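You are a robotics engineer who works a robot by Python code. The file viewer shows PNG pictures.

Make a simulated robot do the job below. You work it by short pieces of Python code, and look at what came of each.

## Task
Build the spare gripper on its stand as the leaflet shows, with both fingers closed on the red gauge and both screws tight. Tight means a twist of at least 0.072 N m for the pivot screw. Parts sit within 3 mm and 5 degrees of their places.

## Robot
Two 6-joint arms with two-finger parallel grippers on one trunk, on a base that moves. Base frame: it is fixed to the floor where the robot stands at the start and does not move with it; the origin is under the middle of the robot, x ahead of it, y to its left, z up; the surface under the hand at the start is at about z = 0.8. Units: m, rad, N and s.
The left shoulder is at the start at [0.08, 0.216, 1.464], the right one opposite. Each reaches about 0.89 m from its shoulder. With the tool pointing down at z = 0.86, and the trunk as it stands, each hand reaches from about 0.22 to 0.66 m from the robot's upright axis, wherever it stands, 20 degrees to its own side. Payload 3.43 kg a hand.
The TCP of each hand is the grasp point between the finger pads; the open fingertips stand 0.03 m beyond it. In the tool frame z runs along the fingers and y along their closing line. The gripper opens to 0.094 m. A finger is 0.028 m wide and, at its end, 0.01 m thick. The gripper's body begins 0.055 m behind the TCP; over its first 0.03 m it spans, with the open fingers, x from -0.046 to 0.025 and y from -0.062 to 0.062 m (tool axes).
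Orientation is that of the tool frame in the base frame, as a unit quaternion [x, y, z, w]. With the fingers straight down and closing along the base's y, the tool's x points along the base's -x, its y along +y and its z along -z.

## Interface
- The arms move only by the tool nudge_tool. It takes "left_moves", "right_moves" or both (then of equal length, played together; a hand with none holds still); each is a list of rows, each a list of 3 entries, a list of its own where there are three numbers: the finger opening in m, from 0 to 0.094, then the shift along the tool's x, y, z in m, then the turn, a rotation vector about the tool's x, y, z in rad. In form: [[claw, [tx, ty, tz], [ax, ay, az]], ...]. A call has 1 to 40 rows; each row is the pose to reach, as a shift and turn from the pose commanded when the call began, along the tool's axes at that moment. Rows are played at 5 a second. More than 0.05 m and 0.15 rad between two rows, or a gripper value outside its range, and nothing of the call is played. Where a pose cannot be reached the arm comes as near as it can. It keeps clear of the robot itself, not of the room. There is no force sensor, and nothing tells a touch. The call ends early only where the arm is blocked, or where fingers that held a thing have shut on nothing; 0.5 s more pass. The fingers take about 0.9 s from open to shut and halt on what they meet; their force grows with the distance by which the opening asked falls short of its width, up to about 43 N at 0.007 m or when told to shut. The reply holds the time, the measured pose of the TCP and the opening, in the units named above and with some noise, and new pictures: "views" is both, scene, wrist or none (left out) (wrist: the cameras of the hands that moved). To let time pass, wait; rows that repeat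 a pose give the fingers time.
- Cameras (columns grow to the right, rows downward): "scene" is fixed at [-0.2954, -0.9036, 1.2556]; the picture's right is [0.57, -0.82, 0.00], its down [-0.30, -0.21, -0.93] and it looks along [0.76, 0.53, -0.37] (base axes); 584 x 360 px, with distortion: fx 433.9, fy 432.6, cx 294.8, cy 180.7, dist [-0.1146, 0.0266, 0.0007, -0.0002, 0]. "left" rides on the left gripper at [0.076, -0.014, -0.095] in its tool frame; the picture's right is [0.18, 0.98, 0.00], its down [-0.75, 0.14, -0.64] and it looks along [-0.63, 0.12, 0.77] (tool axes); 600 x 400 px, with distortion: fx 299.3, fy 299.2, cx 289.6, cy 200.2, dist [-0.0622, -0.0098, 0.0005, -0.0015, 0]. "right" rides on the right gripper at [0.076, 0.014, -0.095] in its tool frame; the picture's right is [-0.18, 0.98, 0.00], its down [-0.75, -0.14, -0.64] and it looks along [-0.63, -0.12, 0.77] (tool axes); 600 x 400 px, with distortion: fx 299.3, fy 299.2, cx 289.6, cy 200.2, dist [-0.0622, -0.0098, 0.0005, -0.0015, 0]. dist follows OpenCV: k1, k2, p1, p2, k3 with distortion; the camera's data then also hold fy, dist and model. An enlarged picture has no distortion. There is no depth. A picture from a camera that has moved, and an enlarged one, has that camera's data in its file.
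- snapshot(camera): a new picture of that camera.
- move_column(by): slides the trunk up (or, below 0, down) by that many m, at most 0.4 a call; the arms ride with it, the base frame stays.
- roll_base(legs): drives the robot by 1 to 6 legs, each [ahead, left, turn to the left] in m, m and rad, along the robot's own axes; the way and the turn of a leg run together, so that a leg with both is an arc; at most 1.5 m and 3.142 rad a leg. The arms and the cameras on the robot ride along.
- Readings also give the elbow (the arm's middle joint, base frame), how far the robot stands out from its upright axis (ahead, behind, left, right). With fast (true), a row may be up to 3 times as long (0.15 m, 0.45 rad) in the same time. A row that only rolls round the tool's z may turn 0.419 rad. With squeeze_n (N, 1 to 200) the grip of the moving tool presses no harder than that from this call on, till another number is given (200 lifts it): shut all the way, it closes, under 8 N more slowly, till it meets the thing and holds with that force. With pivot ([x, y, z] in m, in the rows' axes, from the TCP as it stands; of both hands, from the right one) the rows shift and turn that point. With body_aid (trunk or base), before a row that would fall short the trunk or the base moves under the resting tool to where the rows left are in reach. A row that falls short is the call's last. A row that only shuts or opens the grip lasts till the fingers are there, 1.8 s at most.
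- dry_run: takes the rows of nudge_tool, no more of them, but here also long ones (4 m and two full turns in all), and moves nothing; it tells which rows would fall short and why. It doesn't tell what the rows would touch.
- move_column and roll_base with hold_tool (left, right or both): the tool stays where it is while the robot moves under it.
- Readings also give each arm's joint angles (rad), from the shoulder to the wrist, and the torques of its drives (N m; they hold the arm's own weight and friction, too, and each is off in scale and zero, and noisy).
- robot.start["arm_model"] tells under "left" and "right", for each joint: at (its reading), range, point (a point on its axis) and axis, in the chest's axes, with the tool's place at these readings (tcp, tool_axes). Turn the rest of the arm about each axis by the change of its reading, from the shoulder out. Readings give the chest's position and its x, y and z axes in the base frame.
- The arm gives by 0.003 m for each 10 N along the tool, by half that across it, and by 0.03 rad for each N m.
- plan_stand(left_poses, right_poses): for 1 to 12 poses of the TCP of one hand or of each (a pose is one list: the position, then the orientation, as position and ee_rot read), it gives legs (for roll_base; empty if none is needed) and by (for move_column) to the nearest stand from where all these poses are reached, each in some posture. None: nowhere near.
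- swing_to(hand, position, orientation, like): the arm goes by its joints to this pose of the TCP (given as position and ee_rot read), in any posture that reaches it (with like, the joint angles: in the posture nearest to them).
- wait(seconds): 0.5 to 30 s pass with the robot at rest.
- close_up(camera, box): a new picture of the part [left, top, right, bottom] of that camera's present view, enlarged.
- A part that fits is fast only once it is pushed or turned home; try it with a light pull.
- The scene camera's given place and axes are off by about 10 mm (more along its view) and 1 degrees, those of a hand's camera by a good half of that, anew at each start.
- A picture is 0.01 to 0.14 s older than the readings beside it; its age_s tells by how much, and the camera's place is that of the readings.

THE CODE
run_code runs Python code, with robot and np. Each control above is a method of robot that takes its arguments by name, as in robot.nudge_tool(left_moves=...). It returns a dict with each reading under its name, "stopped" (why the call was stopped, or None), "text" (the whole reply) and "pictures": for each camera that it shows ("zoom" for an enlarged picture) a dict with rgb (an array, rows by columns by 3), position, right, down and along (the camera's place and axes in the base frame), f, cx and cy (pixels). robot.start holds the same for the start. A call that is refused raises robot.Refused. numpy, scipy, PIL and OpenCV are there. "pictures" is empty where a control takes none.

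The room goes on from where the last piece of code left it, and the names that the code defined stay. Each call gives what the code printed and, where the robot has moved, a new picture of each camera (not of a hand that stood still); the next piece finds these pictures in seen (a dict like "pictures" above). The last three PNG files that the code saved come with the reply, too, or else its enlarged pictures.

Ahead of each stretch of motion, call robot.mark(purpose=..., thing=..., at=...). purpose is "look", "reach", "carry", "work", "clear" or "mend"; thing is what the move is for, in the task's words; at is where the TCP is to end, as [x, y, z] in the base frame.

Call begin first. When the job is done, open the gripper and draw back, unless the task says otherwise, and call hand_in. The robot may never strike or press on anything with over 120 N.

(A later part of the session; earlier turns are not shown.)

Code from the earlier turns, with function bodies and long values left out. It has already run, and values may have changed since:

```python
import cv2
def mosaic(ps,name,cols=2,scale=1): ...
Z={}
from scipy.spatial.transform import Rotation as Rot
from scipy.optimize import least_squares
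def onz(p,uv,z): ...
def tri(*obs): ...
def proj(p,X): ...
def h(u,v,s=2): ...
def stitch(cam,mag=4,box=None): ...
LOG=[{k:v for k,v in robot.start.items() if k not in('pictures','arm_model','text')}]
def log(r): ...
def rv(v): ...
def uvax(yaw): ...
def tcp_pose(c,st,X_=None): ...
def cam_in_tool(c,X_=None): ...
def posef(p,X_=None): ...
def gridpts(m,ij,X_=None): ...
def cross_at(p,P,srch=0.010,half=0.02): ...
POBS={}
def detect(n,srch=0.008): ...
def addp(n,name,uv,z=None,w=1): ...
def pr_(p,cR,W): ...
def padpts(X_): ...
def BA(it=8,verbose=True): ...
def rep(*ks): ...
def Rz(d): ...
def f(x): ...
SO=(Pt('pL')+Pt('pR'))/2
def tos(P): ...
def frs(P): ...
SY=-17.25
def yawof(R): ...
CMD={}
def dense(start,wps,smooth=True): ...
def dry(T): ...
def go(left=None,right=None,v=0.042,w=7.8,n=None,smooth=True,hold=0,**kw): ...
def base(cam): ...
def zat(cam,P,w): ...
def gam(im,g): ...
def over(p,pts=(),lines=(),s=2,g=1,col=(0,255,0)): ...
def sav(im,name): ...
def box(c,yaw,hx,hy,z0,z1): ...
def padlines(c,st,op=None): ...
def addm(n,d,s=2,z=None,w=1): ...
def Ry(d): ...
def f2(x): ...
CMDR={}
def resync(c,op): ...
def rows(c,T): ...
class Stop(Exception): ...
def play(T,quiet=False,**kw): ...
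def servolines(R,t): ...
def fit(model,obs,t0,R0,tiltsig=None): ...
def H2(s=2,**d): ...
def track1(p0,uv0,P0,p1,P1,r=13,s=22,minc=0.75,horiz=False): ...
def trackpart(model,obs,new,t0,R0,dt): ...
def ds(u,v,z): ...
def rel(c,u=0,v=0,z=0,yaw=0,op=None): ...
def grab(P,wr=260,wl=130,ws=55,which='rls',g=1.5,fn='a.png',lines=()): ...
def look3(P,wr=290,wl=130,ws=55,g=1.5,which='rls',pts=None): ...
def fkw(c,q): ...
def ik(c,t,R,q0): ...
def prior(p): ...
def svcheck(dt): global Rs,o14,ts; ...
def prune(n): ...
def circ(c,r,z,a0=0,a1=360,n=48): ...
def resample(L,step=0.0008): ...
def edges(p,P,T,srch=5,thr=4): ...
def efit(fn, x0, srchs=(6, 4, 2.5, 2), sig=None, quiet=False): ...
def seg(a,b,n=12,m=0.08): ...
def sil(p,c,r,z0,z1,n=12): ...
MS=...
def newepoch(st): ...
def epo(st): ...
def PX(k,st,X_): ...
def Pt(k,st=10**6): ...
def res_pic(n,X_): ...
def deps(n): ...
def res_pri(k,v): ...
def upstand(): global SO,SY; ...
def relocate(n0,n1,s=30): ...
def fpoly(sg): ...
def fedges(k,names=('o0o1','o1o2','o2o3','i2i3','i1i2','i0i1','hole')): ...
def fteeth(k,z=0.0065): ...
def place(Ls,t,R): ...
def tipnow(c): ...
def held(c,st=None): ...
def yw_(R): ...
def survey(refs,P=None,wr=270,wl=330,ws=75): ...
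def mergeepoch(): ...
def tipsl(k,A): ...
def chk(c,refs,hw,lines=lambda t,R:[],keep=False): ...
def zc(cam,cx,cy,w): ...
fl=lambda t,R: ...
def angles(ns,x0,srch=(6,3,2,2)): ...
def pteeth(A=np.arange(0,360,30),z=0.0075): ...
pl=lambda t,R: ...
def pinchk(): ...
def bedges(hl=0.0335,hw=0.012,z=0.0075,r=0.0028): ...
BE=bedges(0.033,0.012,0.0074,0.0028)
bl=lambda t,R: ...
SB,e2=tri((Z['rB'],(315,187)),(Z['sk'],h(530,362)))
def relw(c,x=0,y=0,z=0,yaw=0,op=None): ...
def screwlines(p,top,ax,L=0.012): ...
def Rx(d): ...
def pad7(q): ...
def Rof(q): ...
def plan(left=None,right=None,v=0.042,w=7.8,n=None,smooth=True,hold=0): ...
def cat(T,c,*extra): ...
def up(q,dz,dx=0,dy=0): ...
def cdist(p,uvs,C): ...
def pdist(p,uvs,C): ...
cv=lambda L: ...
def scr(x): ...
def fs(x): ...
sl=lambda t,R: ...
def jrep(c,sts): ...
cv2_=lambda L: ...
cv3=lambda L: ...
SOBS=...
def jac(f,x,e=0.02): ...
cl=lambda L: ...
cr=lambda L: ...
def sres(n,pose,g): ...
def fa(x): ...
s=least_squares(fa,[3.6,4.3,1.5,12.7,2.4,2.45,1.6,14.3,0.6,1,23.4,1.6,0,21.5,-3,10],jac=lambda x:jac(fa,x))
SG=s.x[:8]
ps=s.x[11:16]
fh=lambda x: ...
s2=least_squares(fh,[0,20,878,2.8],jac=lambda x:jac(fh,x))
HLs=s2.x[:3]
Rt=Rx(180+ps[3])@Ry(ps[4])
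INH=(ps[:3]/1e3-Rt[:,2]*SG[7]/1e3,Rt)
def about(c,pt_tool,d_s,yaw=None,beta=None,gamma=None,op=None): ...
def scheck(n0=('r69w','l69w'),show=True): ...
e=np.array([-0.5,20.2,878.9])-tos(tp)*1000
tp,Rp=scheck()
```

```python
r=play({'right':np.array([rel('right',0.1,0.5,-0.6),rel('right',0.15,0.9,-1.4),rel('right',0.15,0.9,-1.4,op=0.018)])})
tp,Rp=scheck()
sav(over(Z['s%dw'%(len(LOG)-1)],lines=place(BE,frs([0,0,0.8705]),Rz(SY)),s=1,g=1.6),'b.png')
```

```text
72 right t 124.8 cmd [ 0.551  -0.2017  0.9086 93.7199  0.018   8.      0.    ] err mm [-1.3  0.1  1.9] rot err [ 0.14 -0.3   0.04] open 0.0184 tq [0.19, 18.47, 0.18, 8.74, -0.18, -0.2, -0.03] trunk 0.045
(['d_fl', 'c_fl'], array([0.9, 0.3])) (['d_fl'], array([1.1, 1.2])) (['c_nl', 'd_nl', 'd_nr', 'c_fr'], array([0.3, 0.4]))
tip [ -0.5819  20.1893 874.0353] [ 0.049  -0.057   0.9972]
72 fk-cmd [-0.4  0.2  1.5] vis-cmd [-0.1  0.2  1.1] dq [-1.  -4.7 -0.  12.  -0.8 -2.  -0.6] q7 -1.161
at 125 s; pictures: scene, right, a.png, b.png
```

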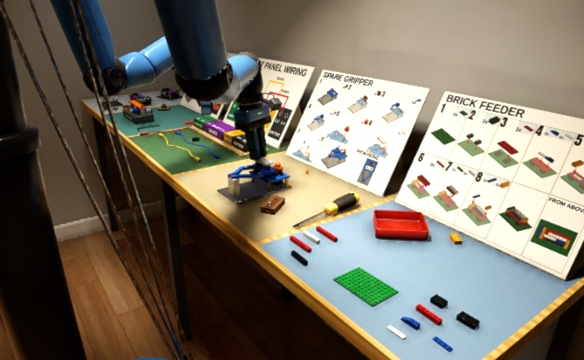

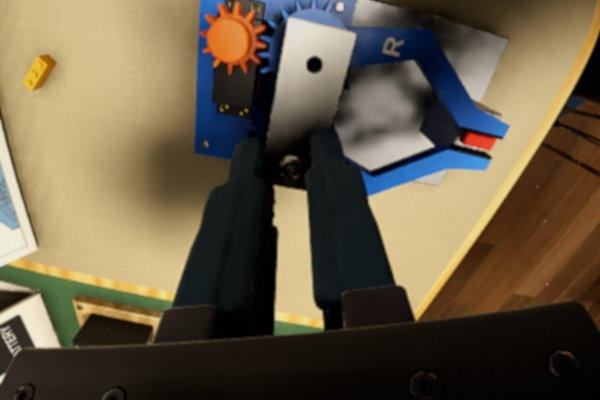

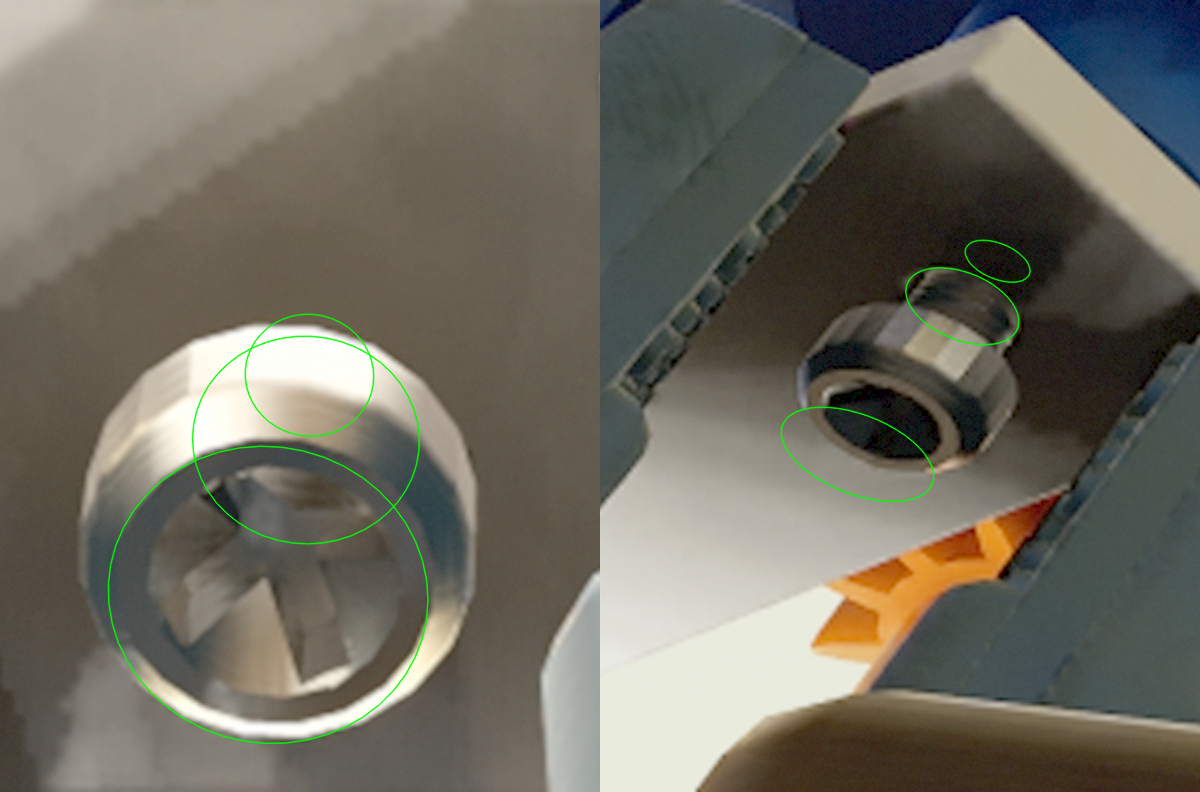

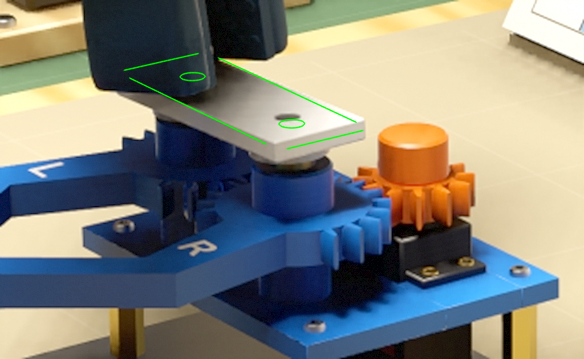

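```python
TIP=np.array([0,0,0.03]);e=np.array([0,20,880.2])-tos(tipnow('right'))*1000;print(e)
robot.mark(purpose='reach',thing='pivot screw',at=frs([0,0.02,0.91]).tolist())
r=play({'right':np.array([about('right',TIP,e*[.3,.3,0]+[0,0,0.8],beta=5.5),about('right',TIP,e*[.8,.8,1]+[0,0,0.4],beta=1.5),about('right',TIP,e,beta=0)])})
tp,Rp=scheck();print(tos(tipnow('right'))*1000)
mosaic([over(Z[n],g=2,s=2)[:,300:900] for n in('r73z','l73z')],'a.png')
sav(over(Z['s%dw'%(len(LOG)-1)],lines=place(BE,frs([0,0,0.8705]),Rz(SY)),s=1,g=1.6),'b.png')
```

```text
[0.0941 0.3196 0.2475]
73 right t 125.7 cmd [ 0.5515 -0.2056  0.9091 93.7199  0.018   0.      0.    ] err mm [-0.5  0.1  0.7] rot err [ 0.09 -0.24  0.01] open 0.0184 tq [-0.95, 18.84, 0.07, 8.38, 0.07, 0.09, -0.04] trunk 0.045
(['d_fl', 'c_fl'], array([ 3.9, -2.7])) (['c_nl', 'd_nl', 'd_fl', 'c_fl'], array([-0.3,  1.5])) (['c_nl', 'd_nl', 'c_fr'], array([0.8, 0.7]))
tip [ -0.4295  21.1591 874.559 ] [ 0.1008 -0.182   0.9781]
73 fk-cmd [-0.8 -0.5  0.4] vis-cmd [0.3 0.1 1.2] dq [ 0.3 -4.8  0.   8.2  0.2 -0.4  0.1] q7 -1.216
[  0.365   19.9112 880.3314]
at 126 s; pictures: scene, right, a.png, b.png
```

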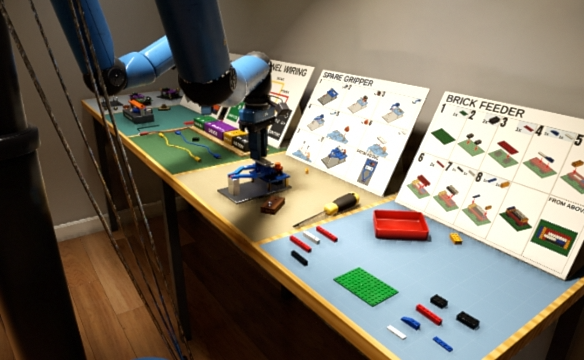

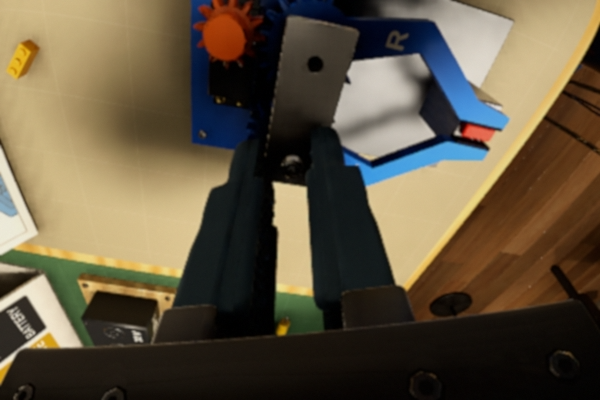

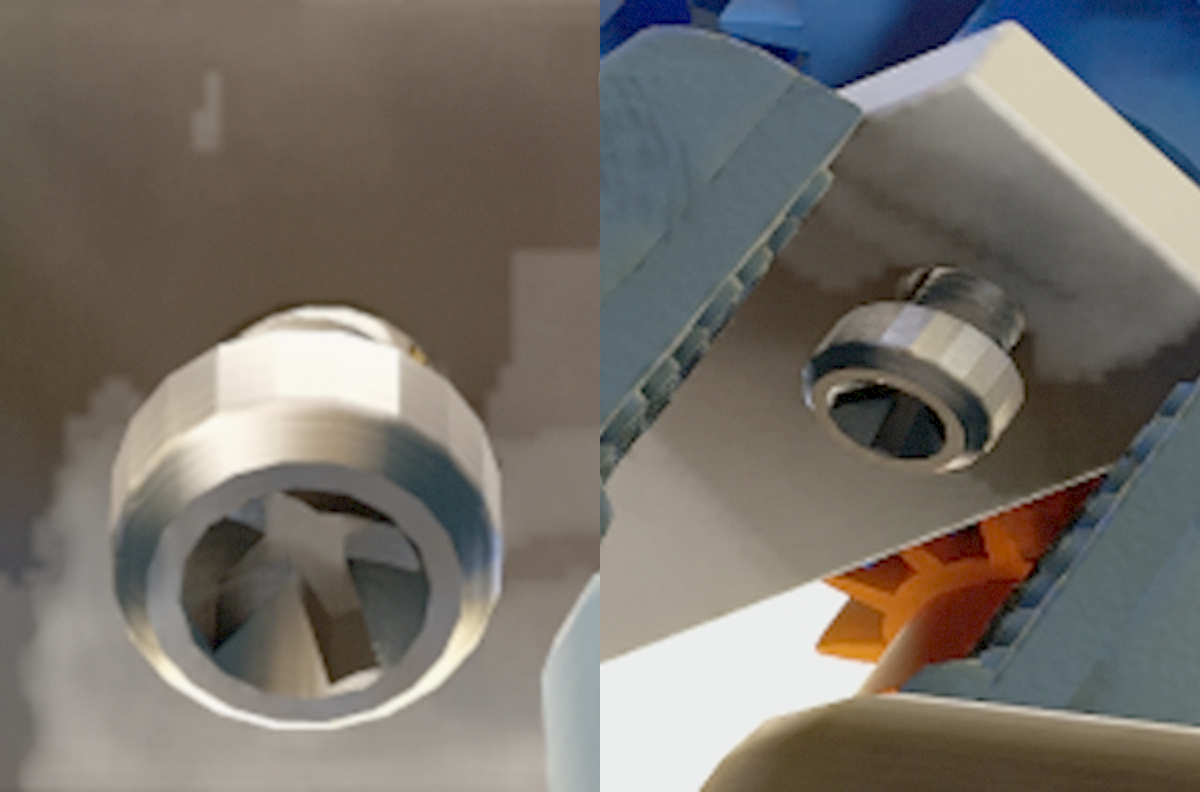

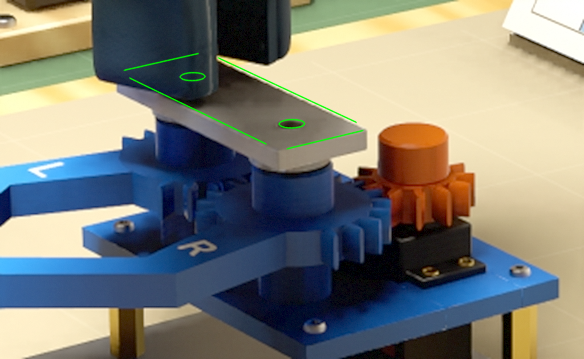

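```python
top,e_=tri((Z['r73z'],h(605,592)),(Z['l73z'],h(588,420)));print(tos(top)*1000,e_)
def roll(c,dyaw,dz=0,step=23.5,pre=()):
    n=1
    pf=lambda n:np.minimum(1,np.minimum(np.arange(n)+0.9,n-np.arange(n)-0.1)/1.8)
    while pf(n).sum()*step<abs(dyaw): n+=1
    fr=np.cumsum(pf(n))/pf(n).sum();q0=pad7(pre[-1]) if len(pre) else CMD[c]
    return {c:np.array([pad7(q) for q in pre]+[q0+np.array([0,0,dz/1e3*a,dyaw*a,0,0,0]) for a in fr])}
def rows(c,T):
    R=CMDR[c];out=[]
    for q in T:
        q=pad7(q);w=Rot.from_matrix(R.T@Rof(q)).as_rotvec()
        if np.abs(q[5:]).max()<1e-9 and np.abs(CMD[c][5:]).max()<1e-9: w=np.array([0,0,-np.radians(q[3]-CMD[c][3])])
        out.append([round(float(np.clip(q[4],0,0.094)),5),(R.T@(q[:3]-CMD[c][:3])).tolist(),w.tolist()])
    return out
robot.mark(purpose='work',thing='pivot screw',at=frs([0,0.02,0.909]).tolist())
r=play({'right':np.array([rel('right',-0.3,0,0,op=0)])},squeeze_n=9)
Z['r74z']=zc('right',292,160,66);Z['l74z']=zat('left',frs([0,0.02,0.884]),40)
mosaic([over(Z[n],g=2,s=1)[:,150:450] for n in('r74z','l74z')],'a.png');print(tos(tipnow('right'))*1000)
```

```text
[ -0.0295  20.0031 885.9803] [0.0001 0.0001]
74 right t 126.7 cmd [ 0.5512 -0.2055  0.9091 93.7199  0.      0.      0.    ] err mm [-0.   0.4  1.2] rot err [ 0.09 -0.24  0.01] open 0.0086 tq [-1.69, 18.48, -0.3, 8.73, 0.26, 0.07, -0.01] trunk 0.045
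[ -0.3214  19.8502 880.3694]
at 127 s; pictures: scene, right, a.png
```

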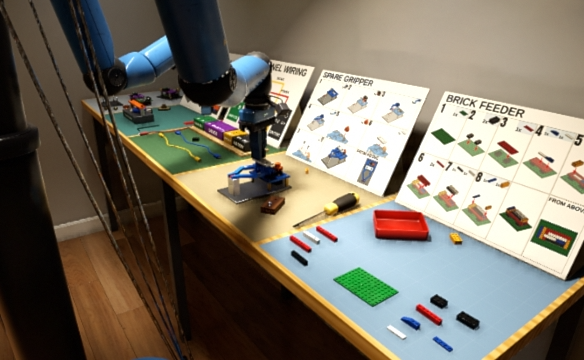

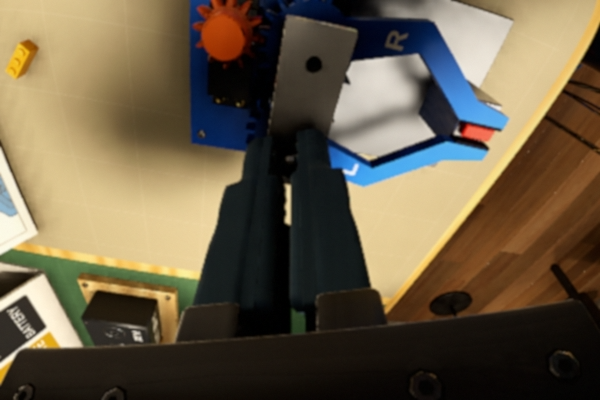

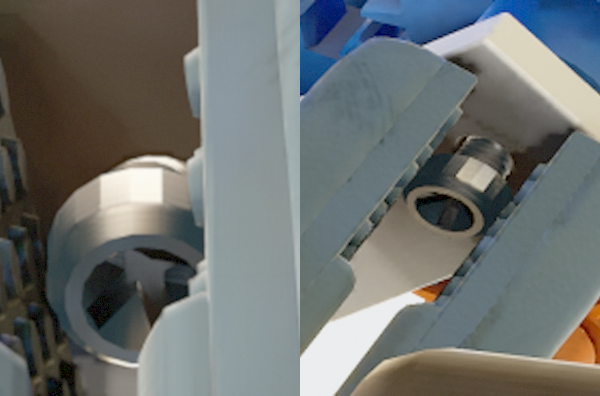

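```python
T=roll('right',-180,-0.5,pre=[rel('right',0,0,-0.7)]);print(dry(T))
try: r=play(T)
except robot.Refused as ex:
    print(ex);r=play(roll('right',-180,0,pre=[rel('right',0,0,-1.0)]))
def sview(v0,gap=False):
    st=len(LOG)-1;Z['r%dz'%st]=zc('right',292,160,66);Z['l%dz'%st]=zat('left',frs([0,v0/1e3,0.882]),60);Z['s%dw'%st]=zat('scene',frs([0.010,-0.005,0.858]),50)
    print(relocate('s43','s%dw'%st));POBS.pop('s%dw'%st,None);print('tips',tos(tipnow('right'))*1000);jrep('right',[st])
    sav(np.hstack([over(Z['r%dz'%st],g=2,s=1)[37:,150:450],over(Z['l%dz'%st],g=1.8,s=1)[20:379,150:450],over(Z['s%dw'%st],lines=place(BE,frs([0,0,0.8705]),Rz(SY))+padlines('right',st),s=1,g=1.6)]),'a.png')
sview(20)
```

```text
every row is in reach
75 right t 129.1 cmd [  0.5512  -0.2055   0.9079 -86.2801   0.       0.       0.    ] err mm [0.2 0.3 1.9] rot err [-0.01  0.16  0.01] open 0.0086 tq [-0.05, 19.04, 0.41, 7.38, -0.04, 0.23, -0.03] trunk 0.045
(['d_nl', 'c_fr'], array([0.1, 0.3]))
tips [ -0.265   19.4657 879.3698]
75 fk-cmd [ 0.  -0.7  1.4] vis-cmd None dq [ 2.7  0.8 -0.   3.1  3.2 -6.9 -2.8] q7 1.923
at 129 s; pictures: scene, right, a.png
```

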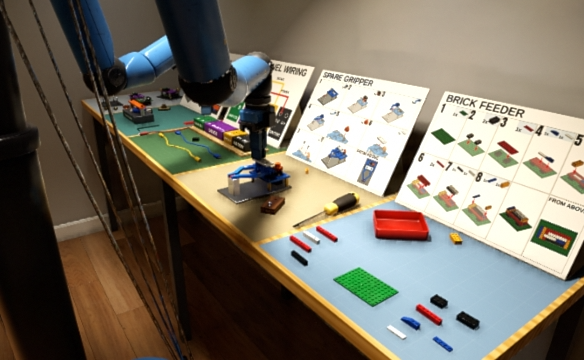

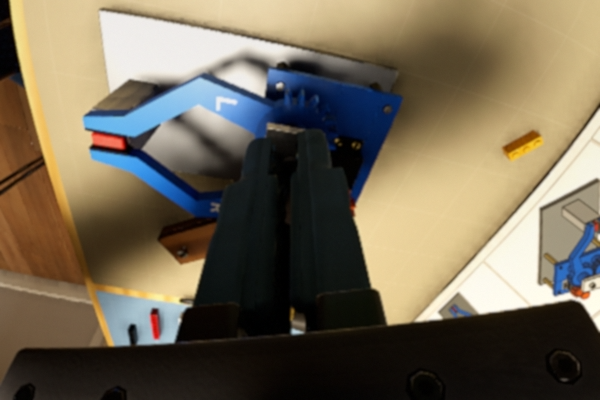

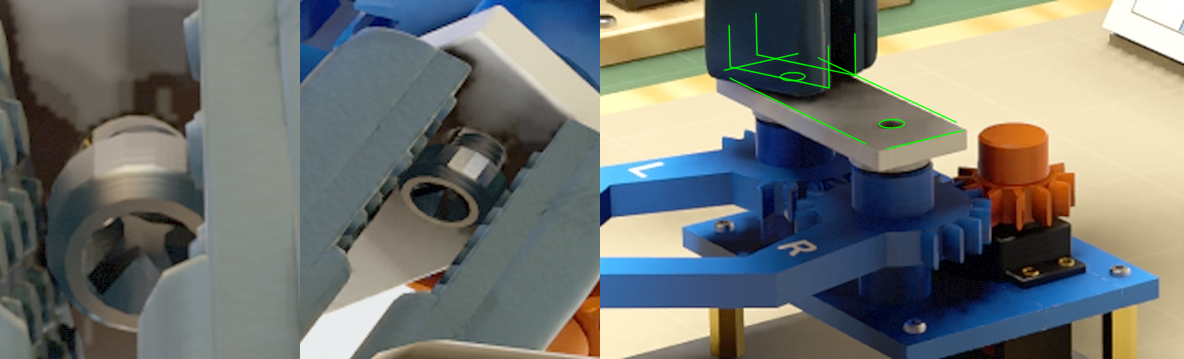

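```python
def headz(v0,z0,n=None):
    st=len(LOG)-1
    if n is None:
        n='l%dz'%st;Z['l%dw'%st]=zat('left',frs([0.005,0.015,0.86]),130);print(relocate('l69w','l%dw'%st));BA(2,verbose=False);upstand()
    p=Z[n];g=cv2.GaussianBlur(gam(p['rgb'],1.8).astype(np.float32).mean(2),(0,0),0.7);best=(-1e9,)
    def val(c,r,z): q=proj(p,circ(c,r,z,n=40)).astype(np.float32);return cv2.remap(g,q[None,:,0],q[None,:,1],cv2.INTER_LINEAR)[0]
    for z in np.arange(z0-2.5,z0+2.5,0.05):
        for du in np.arange(-0.8,0.81,0.1):
            c=frs([du/1e3,v0/1e3,0]);m=val(c,0.0032,z/1e3);sc=np.mean(np.clip(m-val(c,0.0025,z/1e3),-25,25))+np.mean(np.clip(m-val(c,0.0039,z/1e3),-25,25))
            if sc>best[0]: best=(sc,z,du)
    print('head top z %.2f du %.1f score %.0f'%(best[1],best[2],best[0]));return best[1]
headz(20,886,'l73z');headz(20,885)
sav(np.zeros((8,8,3)),'a.png')
```

```text
head top z 885.90 du 0.4 score 37
(['c_nl', 'd_nl', 'd_fl', 'c_fl'], array([0.6, 1. ]))
head top z 885.70 du -0.1 score 47
at 129 s; pictures: a.png
```

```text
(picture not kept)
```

```python
def stroke(c,y0,y1,zgrip,press=0.4,pitch=0.8,first=None,op=0.016,dxy=(0,0)):
    L=[]
    if first is not None: L=list(roll(c,first-CMD[c][3],pitch*(first-CMD[c][3])/360)[c])
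    q=(L[-1] if L else CMD[c]).copy();q[4]=op;q[2]+=0.0004;L.append(q);k0=len(L)
    L=list(roll(c,y0-q[3],(zgrip-q[2])*1000,pre=L)[c])
    for i in range(k0,len(L)): L[i]=L[i]+np.r_[ds(*dxy,0)*(i-k0+1)/(len(L)-k0),0,0,0,0]
    q=L[-1].copy();q[4]=0;L.append(q);k0=len(L)
    T=roll(c,y1-y0,pitch*(y1-y0)/360,pre=L);T[c][k0:,2]-=press/1e3*np.minimum(1,(np.arange(len(T[c])-k0)+1)/2);return T
T=stroke('right',193,-86.3,0.9088,first=-142);print(len(T['right']))
r=play(T);sview(20);headz(20,885)
```

```text
35
76 right t 137.8 cmd [  0.5512  -0.2055   0.9078 -86.3      0.       0.       0.    ] err mm [-0.  -0.3  2.8] rot err [ 0.01 -0.16 -0.05] open 0.0083 tq [-0.52, 18.11, -0.19, 7.48, 0.08, 0.22, 0.08] trunk 0.045
(['d_nl', 'c_fr'], array([0. , 0.1]))
tips [  0.2681  20.5515 880.3287]
76 fk-cmd [0.8 0.7 2.4] vis-cmd None dq [-1.3  0.8  0.   6.5 -1.8 -4.2  2.8] q7 1.929
(['c_nl', 'd_nl', 'd_fl', 'c_fl'], array([1.8, 1. ]))
head top z 884.85 du 0.1 score 49
at 138 s; pictures: scene, a.png
```

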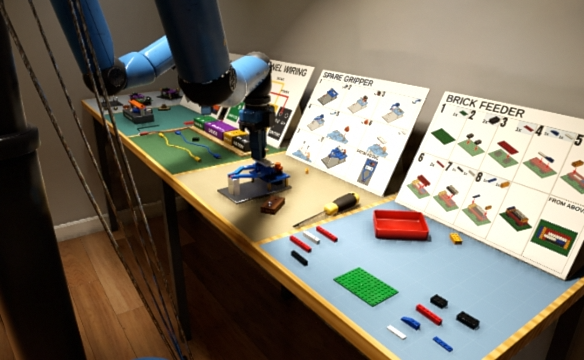

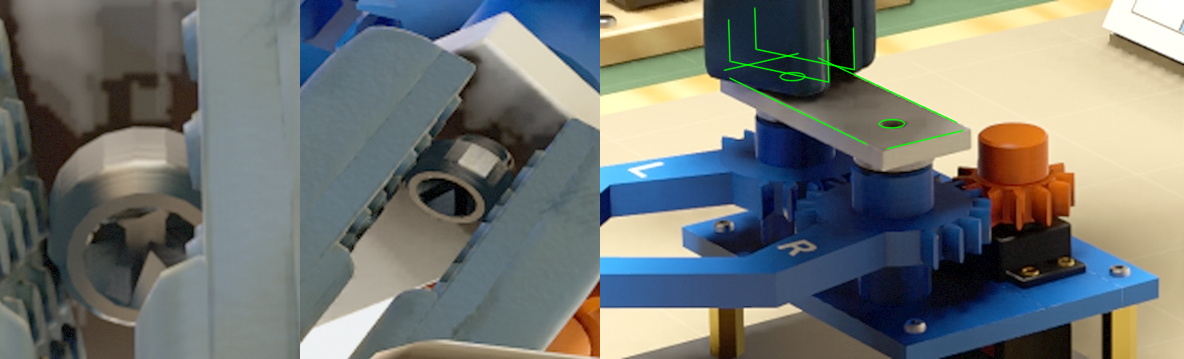

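```python
zh=884.85
for i in range(3):
    r=play(stroke('right',193,-86.3,0.9082,press=0.2,first=-142));sview(20);z2=headz(20,zh-0.75)
    if not 0.45<zh-z2<1.1: print('unexpected');break
    zh=z2
```

```text
77 right t 146.5 cmd [  0.5512  -0.2055   0.9074 -86.3      0.       0.       0.    ] err mm [-0.2  0.7  0.4] rot err [ 0.01 -0.16 -0.05] open 0.0079 tq [-1.19, 18.78, 0.54, 7.86, -0.06, 0.03, 0.02] trunk 0.045
(['d_nl', 'c_fr'], array([-0.1,  0. ]))
tips [ -0.1202  20.6776 878.9796]
77 fk-cmd [0.6 0.5 1.9] vis-cmd None dq [-1.3  0.7 -0.   4.9 -1.8 -3.5  2.8] q7 1.929
(['c_nl', 'd_nl', 'd_fl', 'c_fl'], array([1.3, 1.2]))
head top z 884.20 du -0.1 score 50
78 right t 155.5 cmd [  0.5512  -0.2055   0.9074 -86.3      0.       0.       0.    ] err mm [ 1.6 -0.8  0.7] rot err [-0.24 -0.25 -0.21] open 0.0083 tq [-1.93, 17.45, 0.03, 7.1, 0.38, -0.26, -0.02] trunk 0.045
(['d_nl', 'c_fr'], array([0.6, 0.2]))
tips [  0.3625  20.2379 879.2059]
78 fk-cmd [0.5 0.4 2.1] vis-cmd None dq [-2.3 -2.3 -0.   9.9 -4.8 -1.5  5.8] q7 1.932
(['c_nl', 'd_nl', 'd_fl', 'c_fl'], array([0.3, 1.5]))
head top z 883.35 du -0.1 score 50
79 right t 164.1 cmd [  0.5512  -0.2055   0.9074 -86.3      0.       0.       0.    ] err mm [ 1.8 -0.7  1.1] rot err [ 0.08 -0.08 -0.21] open 0.0083 tq [-1.01, 15.27, 0.53, 7.34, 0.31, -0.37, -0.03] trunk 0.045
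(['d_nl', 'c_fr'], array([ 0.3, -0. ]))
tips [  0.428   19.9039 879.4392]
79 fk-cmd [ 0.5 -0.1  2.4] vis-cmd None dq [ 0.7 -0.3  0.   7.9  0.2 -5.5  3.8] q7 1.93
(['c_nl', 'd_nl', 'd_fl', 'c_fl'], array([1.1, 1.1]))
head top z 882.65 du -0.1 score 50
at 164 s; pictures: scene, a.png
```

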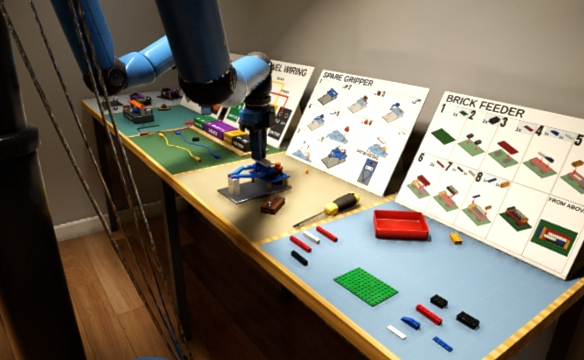

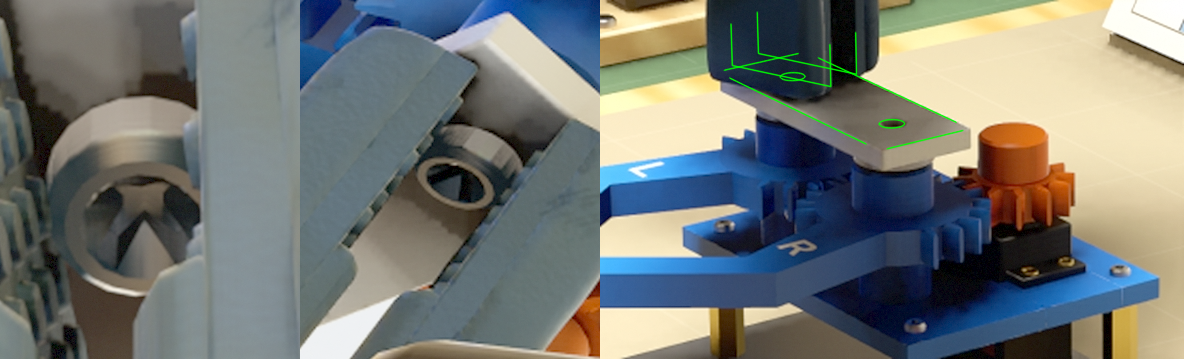

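```python
Z['sk2']=zc('scene',271,202,28);uv=track1(Z['sk'],h(530,362),SB,Z['sk2'],SB,r=30,s=30,minc=0.5);SB2=onz(Z['sk2'],uv,0.8225);print(SB,SB2)
robot.mark(purpose='clear',thing='pivot screw',at=rel('right',0,0,18)[:3].tolist())
r=play({'right':np.array([rel('right',0,0,0.5,op=0.022)])});c0=CMD['right']
robot.mark(purpose='reach',thing='pivot screw',at=[SB2[0],SB2[1],0.846])
tg=np.array([SB2[0],SB2[1]+0.0003,0.864])
r=go(right=[up(c0,0.022),[c0[0]-0.01,c0[1]-0.012,0.935,-70,0.022],[tg[0]+0.006,tg[1]+0.008,0.925,78,0.022],[tg[0],tg[1],0.895,91,0.022],[*tg,91,0.022]],w=8.4)
st=len(LOG)-1;Z['R81']=stitch('right',4,[0,0,600,300]);print(detect('R81',0.004));BA(4,verbose=['R81']);prune('R81');BA(3,verbose=['R81'])
Z['r81']=zat('right',SB2,100);Z['s81']=zat('scene',SB2+[0,0,0.008],36);print(tipnow('right'))
mosaic([over(Z[n],pts=[SB2],lines=padlines('right',st),s=1,g=1.4) for n in('r81','s81')],'a.png')
Z['l81w']=zat('left',frs([0.005,0.005,0.865]),130);print(relocate('l69w','l81w'));Z['s81w']=zat('scene',frs([0.010,-0.005,0.858]),50);print(relocate('s43','s81w'));BA(3,verbose=['l81w','s81w']);upstand()
mosaic([over(Z[n],lines=place(BE,frs([0,0,0.8704]),Rz(SY)),s=1,g=1.2) for n in('l81w','s81w')],'b.png')
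```

```text
[ 0.4449 -0.3218  0.8224] [ 0.445  -0.3246  0.8225]
80 right t 164.8 cmd [  0.5512  -0.2055   0.9079 -86.3      0.022    0.       0.    ] err mm [0.2 0.9 0.4] rot err [-0.07 -0.25  0.11] open 0.0221 tq [0.22, 18.89, 0.28, 7.93, 0.1, 0.1, -0.02] trunk 0.045
81 right t 170.2 cmd [ 0.445  -0.3243  0.864  91.      0.022   0.      0.    ] err mm [0.5 1.  0.4] rot err [-0.08  0.08 -0.19] open 0.0221 tq [-0.45, 8.82, -0.04, 8.94, 0.03, -0.02, 0.05] trunk 0.045
{'tan': 6}
{'R81': (0.2, 0.7)}
{'R81': (0.22, 0.7)}
[ 0.4457 -0.3239  0.8345]
(['c_nl', 'd_nl'], array([0.3, 0.7]))
(['c_nl', 'd_nl', 'c_fr'], array([1. , 0.3]))
{'l81w': (0.89, 1.0), 's81w': (0.7, 1.2)}
at 170 s; pictures: scene, right, a.png, b.png
```

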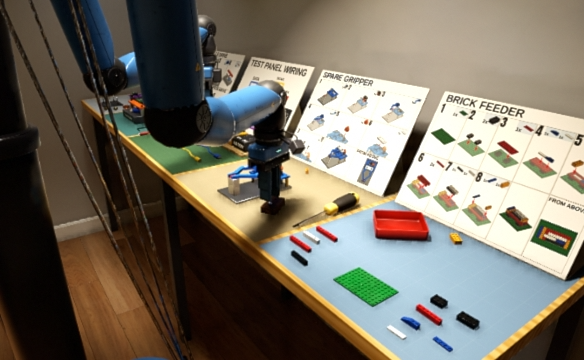

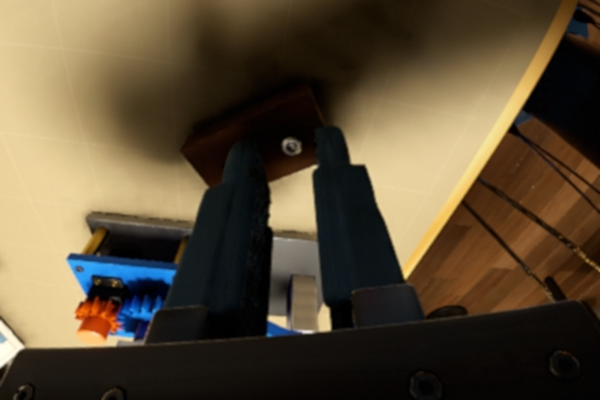

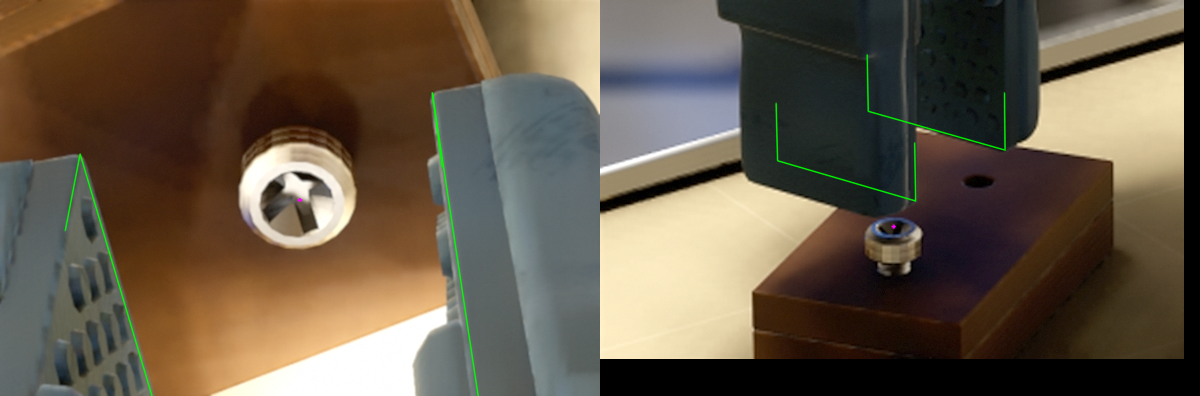

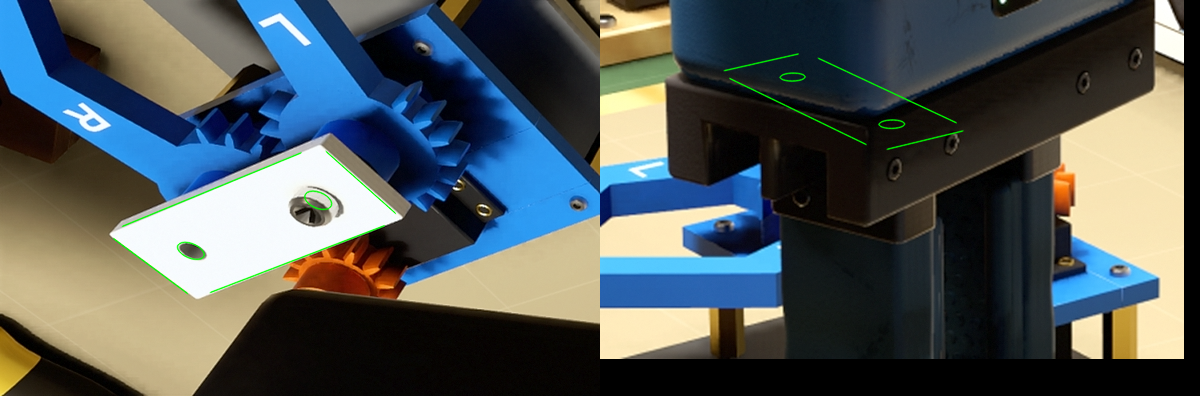

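```python
SB2=onz(Z['r81'],(297,206),0.8225);tg=CMD['right'][:3]+np.array([SB2[0],SB2[1],0.8160])-tipnow('right');print(SB2,tg)
r=play(cat(plan(right=[[*tg,91,0.016]],n=3),'right',[*tg,91,0]),squeeze_n=7)
Z['r82z']=zc('right',292,160,66);print(tipnow('right'))
robot.mark(purpose='carry',thing='pivot screw',at=frs([0,-0.02,0.91]).tolist())
assert r['right_opening']>0.006
r=go(right=[relw('right',0,0,4.5)],n=2)
Z['r83z']=zc('right',292,160,66);Z['s83']=zat('scene',SB2+[0,0,0.008],36);print(tipnow('right'))
sav(np.hstack([gam(Z[n]['rgb'],1.8)[37:,150:450] for n in('r82z','r83z')]+[gam(Z['s83']['rgb'],1.4)]),'a.png')
```

```text
[ 0.4453 -0.3241  0.8225] [ 0.4446 -0.3246  0.8455]
82 right t 171.8 cmd [ 0.4446 -0.3246  0.8455 91.      0.      0.      0.    ] err mm [0.7 0.6 1.6] rot err [-0.08  0.08 -0.19] open 0.0082 tq [-0.19, 9.59, -0.03, 7.82, 0.03, 0.06, -0.01] trunk 0.045
[ 0.4457 -0.3244  0.8165]
83 right t 173.0 cmd [ 0.4446 -0.3246  0.85   91.      0.      0.      0.    ] err mm [ 1.2 -0.1  0.5] rot err [-0.    0.16 -0.19] open 0.0082 tq [-0.68, 10.37, 0.28, 8.38, 0.04, 0.11, -0.05] trunk 0.045
[ 0.4454 -0.3247  0.8203]
at 173 s; pictures: scene, right, a.png
```

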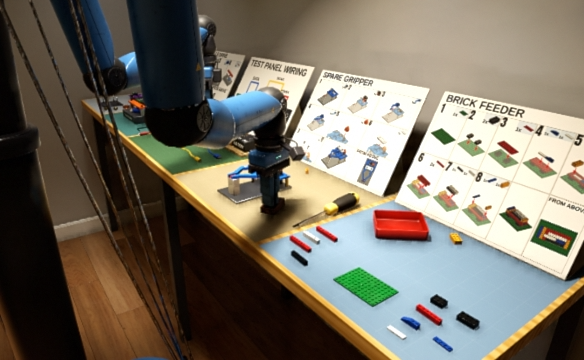

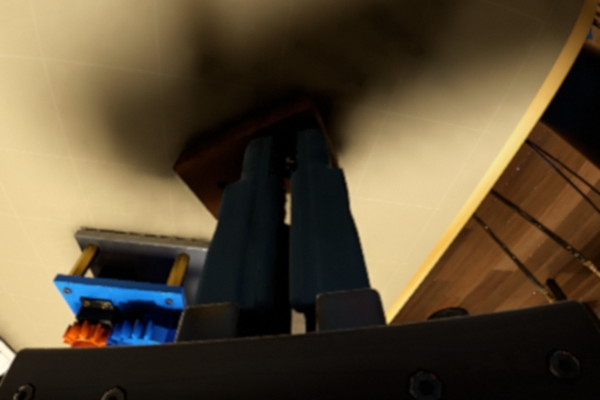

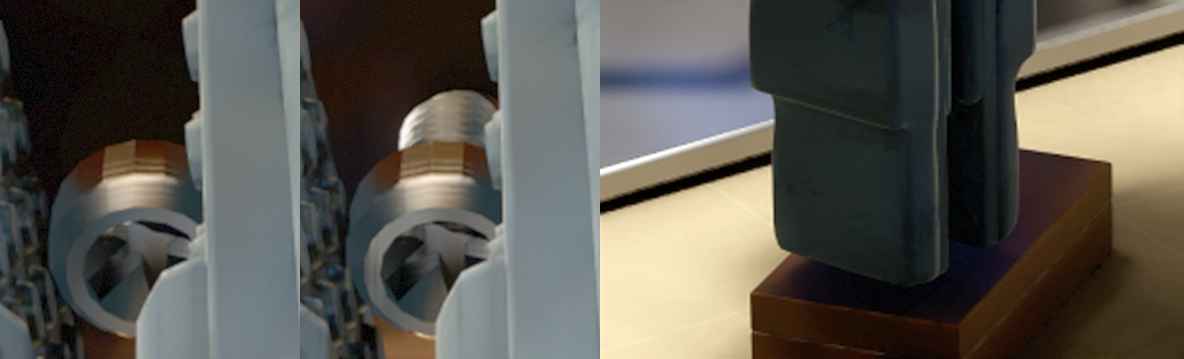

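```python
INH=(np.array([0,0.0003,0.0382]),Rx(180));q=pad7([0,0,0,91,0]);q[:3]=frs([0,-0.02,0.8813])-Rof(q)@INH[0]-[0.0004,-0.0004,0.0013];c0=CMD['right']
r=go(right=[up(c0,0.03),up(c0,0.085,0.003,0.003),up(q,0.016,-0.016,-0.014),up(q,0.009),q],v=0.022)
st=len(LOG)-1;Z['R84']=stitch('right',4,[0,0,600,300]);Z['L84']=stitch('left',4,[0,0,600,250]);print(detect('R84',0.003),detect('L84',0.003))
Z['r84z']=zc('right',292,155,66);Z['l84z']=zat('left',frs([0,-0.02,0.886]),40);Z['r84w']=zc('right',295,140,320);Z['l84w']=zat('left',frs([0.005,0.015,0.86]),130);print(relocate('l69w','l84w'))
BA(4,verbose=['R84','L84']);prune('R84');prune('L84');BA(3,verbose=False);upstand()
tp,Rp=held('right');print(tos(tp)*1000)
sav(np.hstack([over(Z['r84z'],g=2.2,s=3)[150:1188,500:1200],over(Z['l84z'],g=2.2,s=3)[150:1188,550:1250]]),'a.png')
sav(over(Z['r84w'],pts=[Pt(k) for k in MS],lines=place(BE,frs([0,0,0.8704]),Rz(SY)),g=1.6),'b.png')
```

```text
84 right t 175.8 cmd [ 0.5393 -0.2431  0.9182 91.      0.      0.      0.    ] err mm [-0.3  0.6 -0.4] rot err [ 0.16  0.   -0.19] open 0.0083 tq [0.08, 17.9, 0.4, 8.27, 0.08, 0.01, -0.04] trunk 0.045
{'tan': 13} {'tan': 19, 'green': 9}
(['c_nl', 'd_nl'], array([-0.1,  1. ]))
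{'R84': (0.18, 0.5), 'L84': (0.2, 0.5)}
[ -0.8407 -19.2768 880.887 ]
at 176 s; pictures: scene, right, a.png, b.png
```

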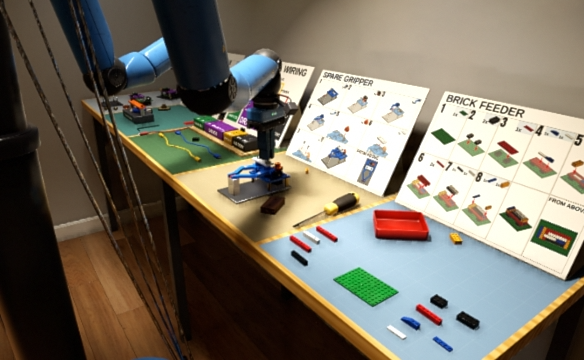

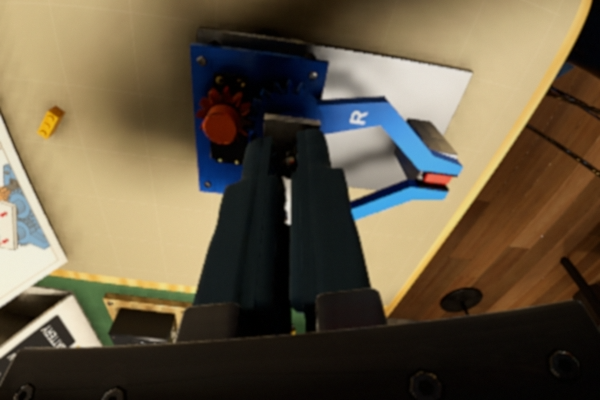

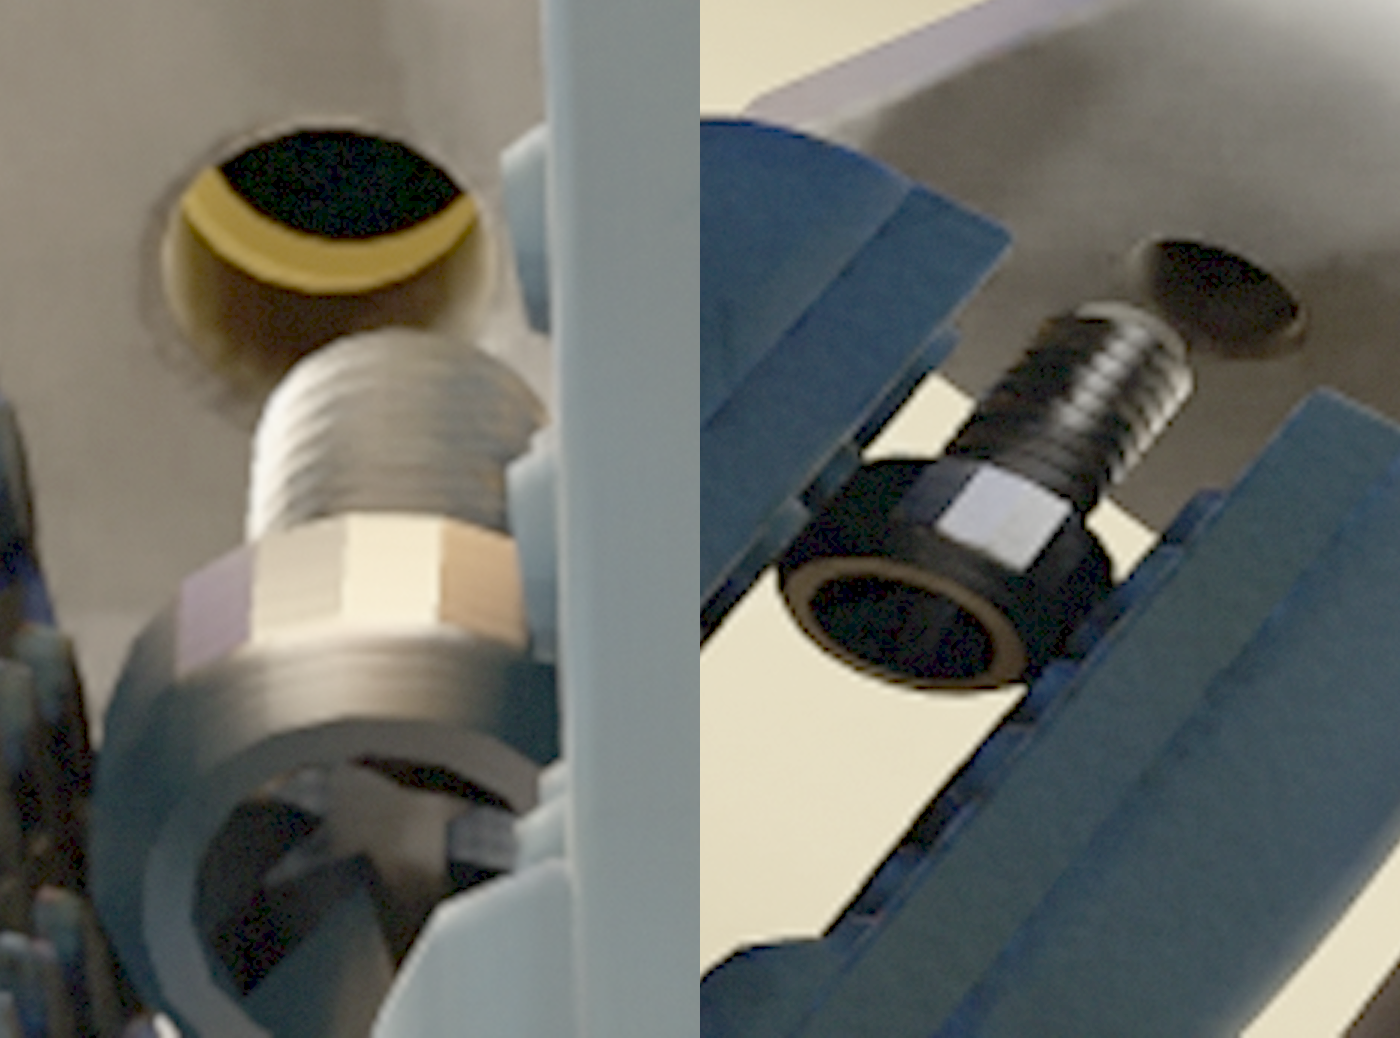

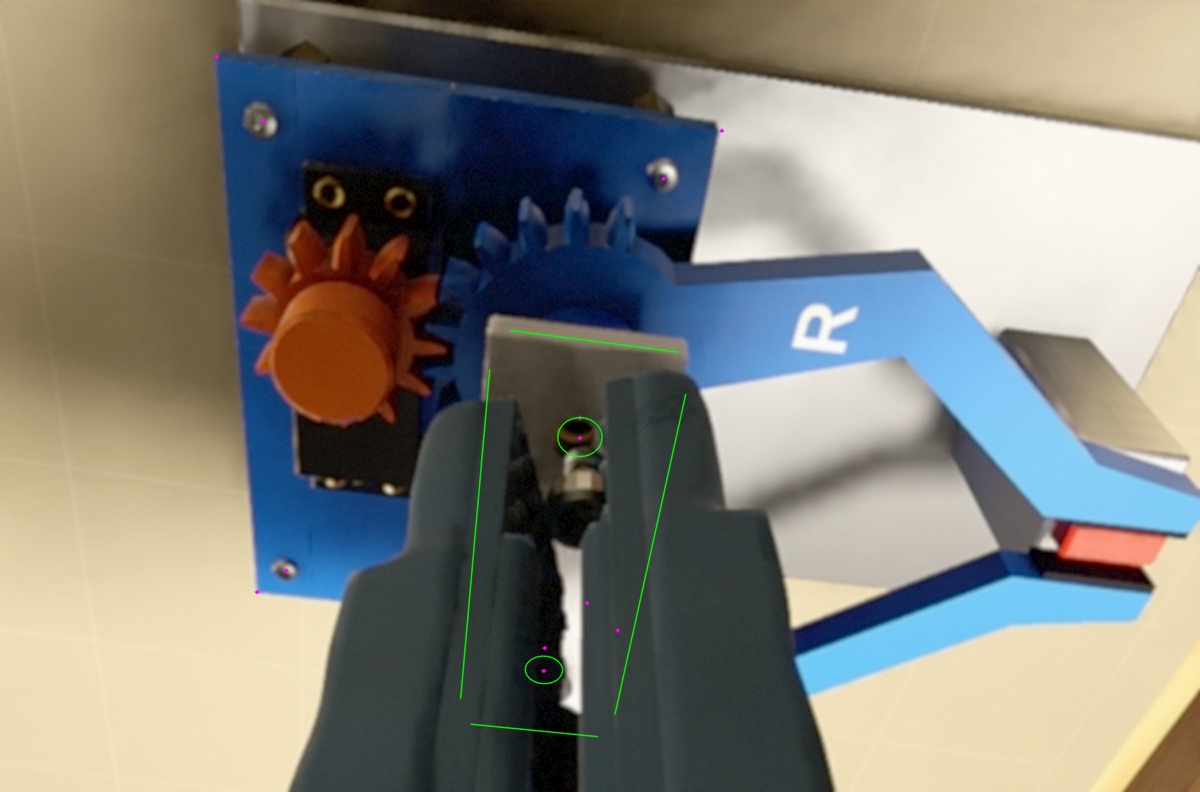

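```python
newepoch(75);addm('r84w',dict(d_fr=(260,122),d_nr=(662,176),d_fl=(285,570)));BA(3,verbose=['r84w']);upstand();print(SO,SY)
cl=lambda L:np.array([h(a-700+550,b+150,3) for a,b in L]);cr=lambda L:np.array([h(a+500,b+150,3) for a,b in L])
SOBS['l84z']=dict(ring=cl([(790,590),(815,562),(870,557),(950,582),(1010,632),(1026,668),(975,689),(890,677),(820,640)]),low=cl([(980,462),(1030,480),(1071,505)]),mid=cl([(935,527),(982,545),(1025,570)]),sh=cl([(945,450),(995,385),(1042,322),(1098,500),(1150,440),(1195,382)]),tip=cl([(1080,306),(1115,302),(1160,320),(1186,345)]),hole=cl([(1150,240),(1190,237),(1260,265),(1300,305),(1300,340),(1260,358),(1200,340),(1132,270)]))
SOBS['r84z']=dict(ring=cr([(375,719),(270,740),(480,735),(190,795),(146,900),(180,1010)]),low=cr([(345,515),(440,516),(258,540),(187,578),(512,540)]),mid=cr([(340,617),(438,620),(250,640),(525,645)]),sh=cr([(400,327),(330,345),(272,395),(252,450),(248,530),(470,345),(535,400)]),cross=cr([(385,812)]),hole=cr([(330,122),(240,145),(180,205),(162,270),(200,365),(440,160),(492,240),(480,320)]))
fa=lambda x:np.r_[sres('r84z',x,SG),sres('l84z',x,SG)]
s=least_squares(fa,[0,0,24,-1,0],jac=lambda x:jac(fa,x));print(s.x.round(2),np.abs(s.fun).max(),s.fun.std());ps=s.x
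fh=lambda x:np.concatenate([pdist(Z[n],SOBS[n]['hole'],circ(frs(x[:3]/1e3),x[3]/1e3,x[2]/1e3,n=120)) for n in('l84z','r84z')])
s2=least_squares(fh,[0,-20,878,2.8],jac=lambda x:jac(fh,x));print(s2.x,np.abs(s2.fun).max());HLs=s2.x[:3]
Rt=Rx(180+ps[3])@Ry(ps[4]);INH=(ps[:3]/1e3-Rt[:,2]*SG[7]/1e3,Rt);tp,Rp=held('right');print(INH[0],tos(tp)*1000,Rp[:,2]@Rz(SY))
def scheck():
    st=len(LOG)-1;Z['r%dw'%st]=zc('right',295,140,320);Z['l%dw'%st]=zat('left',frs([0.005,0.015,0.86]),130)
    print(relocate('r84w','r%dw'%st),relocate('l69w','l%dw'%st));BA(3,verbose=False);upstand()
    Z['r%dz'%st]=zc('right',292,160,66);Z['l%dz'%st]=zat('left',frs([0,-0.02,0.884]),40);tp,Rp=held('right');print('tip',tos(tp)*1000);jrep('right',[st])
    L=place([circ((0,0),0.0036,0.0142),circ((0,0),0.0016,0)],tp,Rp)+[circ(frs(HLs/1e3),0.00275,HLs[2]/1e3)]
    mosaic([over(Z[n%st],lines=L,g=2,s=1.5)[:,225:675] for n in('r%dz','l%dz')],'a.png');return tp,Rp
e=HLs+[0,0,1.1]-tos(tp)*1000;print(e)
r=go(right=[rel('right',*(e*[0.8,0.8,1]))],n=2)
tp,Rp=scheck()
```

```text
{'r84w': (0.8, 1.6)}
[ 0.5457 -0.2245  0.8728] -17.656127842149566
[-0.25 -0.06 23.41 -1.34  0.3 ] 5.016859747452941 1.2846317603613326
[  0.2145 -19.5445 877.8777   2.8329] 3.4993203266554334
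[-0.0003  0.0003  0.0376] [ -1.1487 -18.8655 881.4774] [0.0243 0.0007 0.9997]
[ 1.3631 -0.679  -2.4997]
85 right t 176.3 cmd [ 0.5401 -0.2439  0.9157 91.      0.      0.      0.    ] err mm [0.4 1.4 1.9] rot err [ 0.16  0.   -0.19] open 0.0083 tq [-0.58, 17.82, 0.53, 7.78, 0.09, 0.06, -0.09] trunk 0.045
(['d_fr', 'd_nr', 'd_fl'], array([-1.1,  0.2])) (['c_nl', 'd_nl', 'd_fl'], array([0.8, 1.4]))
tip [ -0.2556 -18.8971 880.0878]
85 fk-cmd [0.4 1.2 1.8] vis-cmd [-0.2  1.   2. ] dq [-1.2  0.5  0.   5.1  2.2 -2.6  2.2] q7 -1.234
at 176 s; pictures: scene, a.png
```

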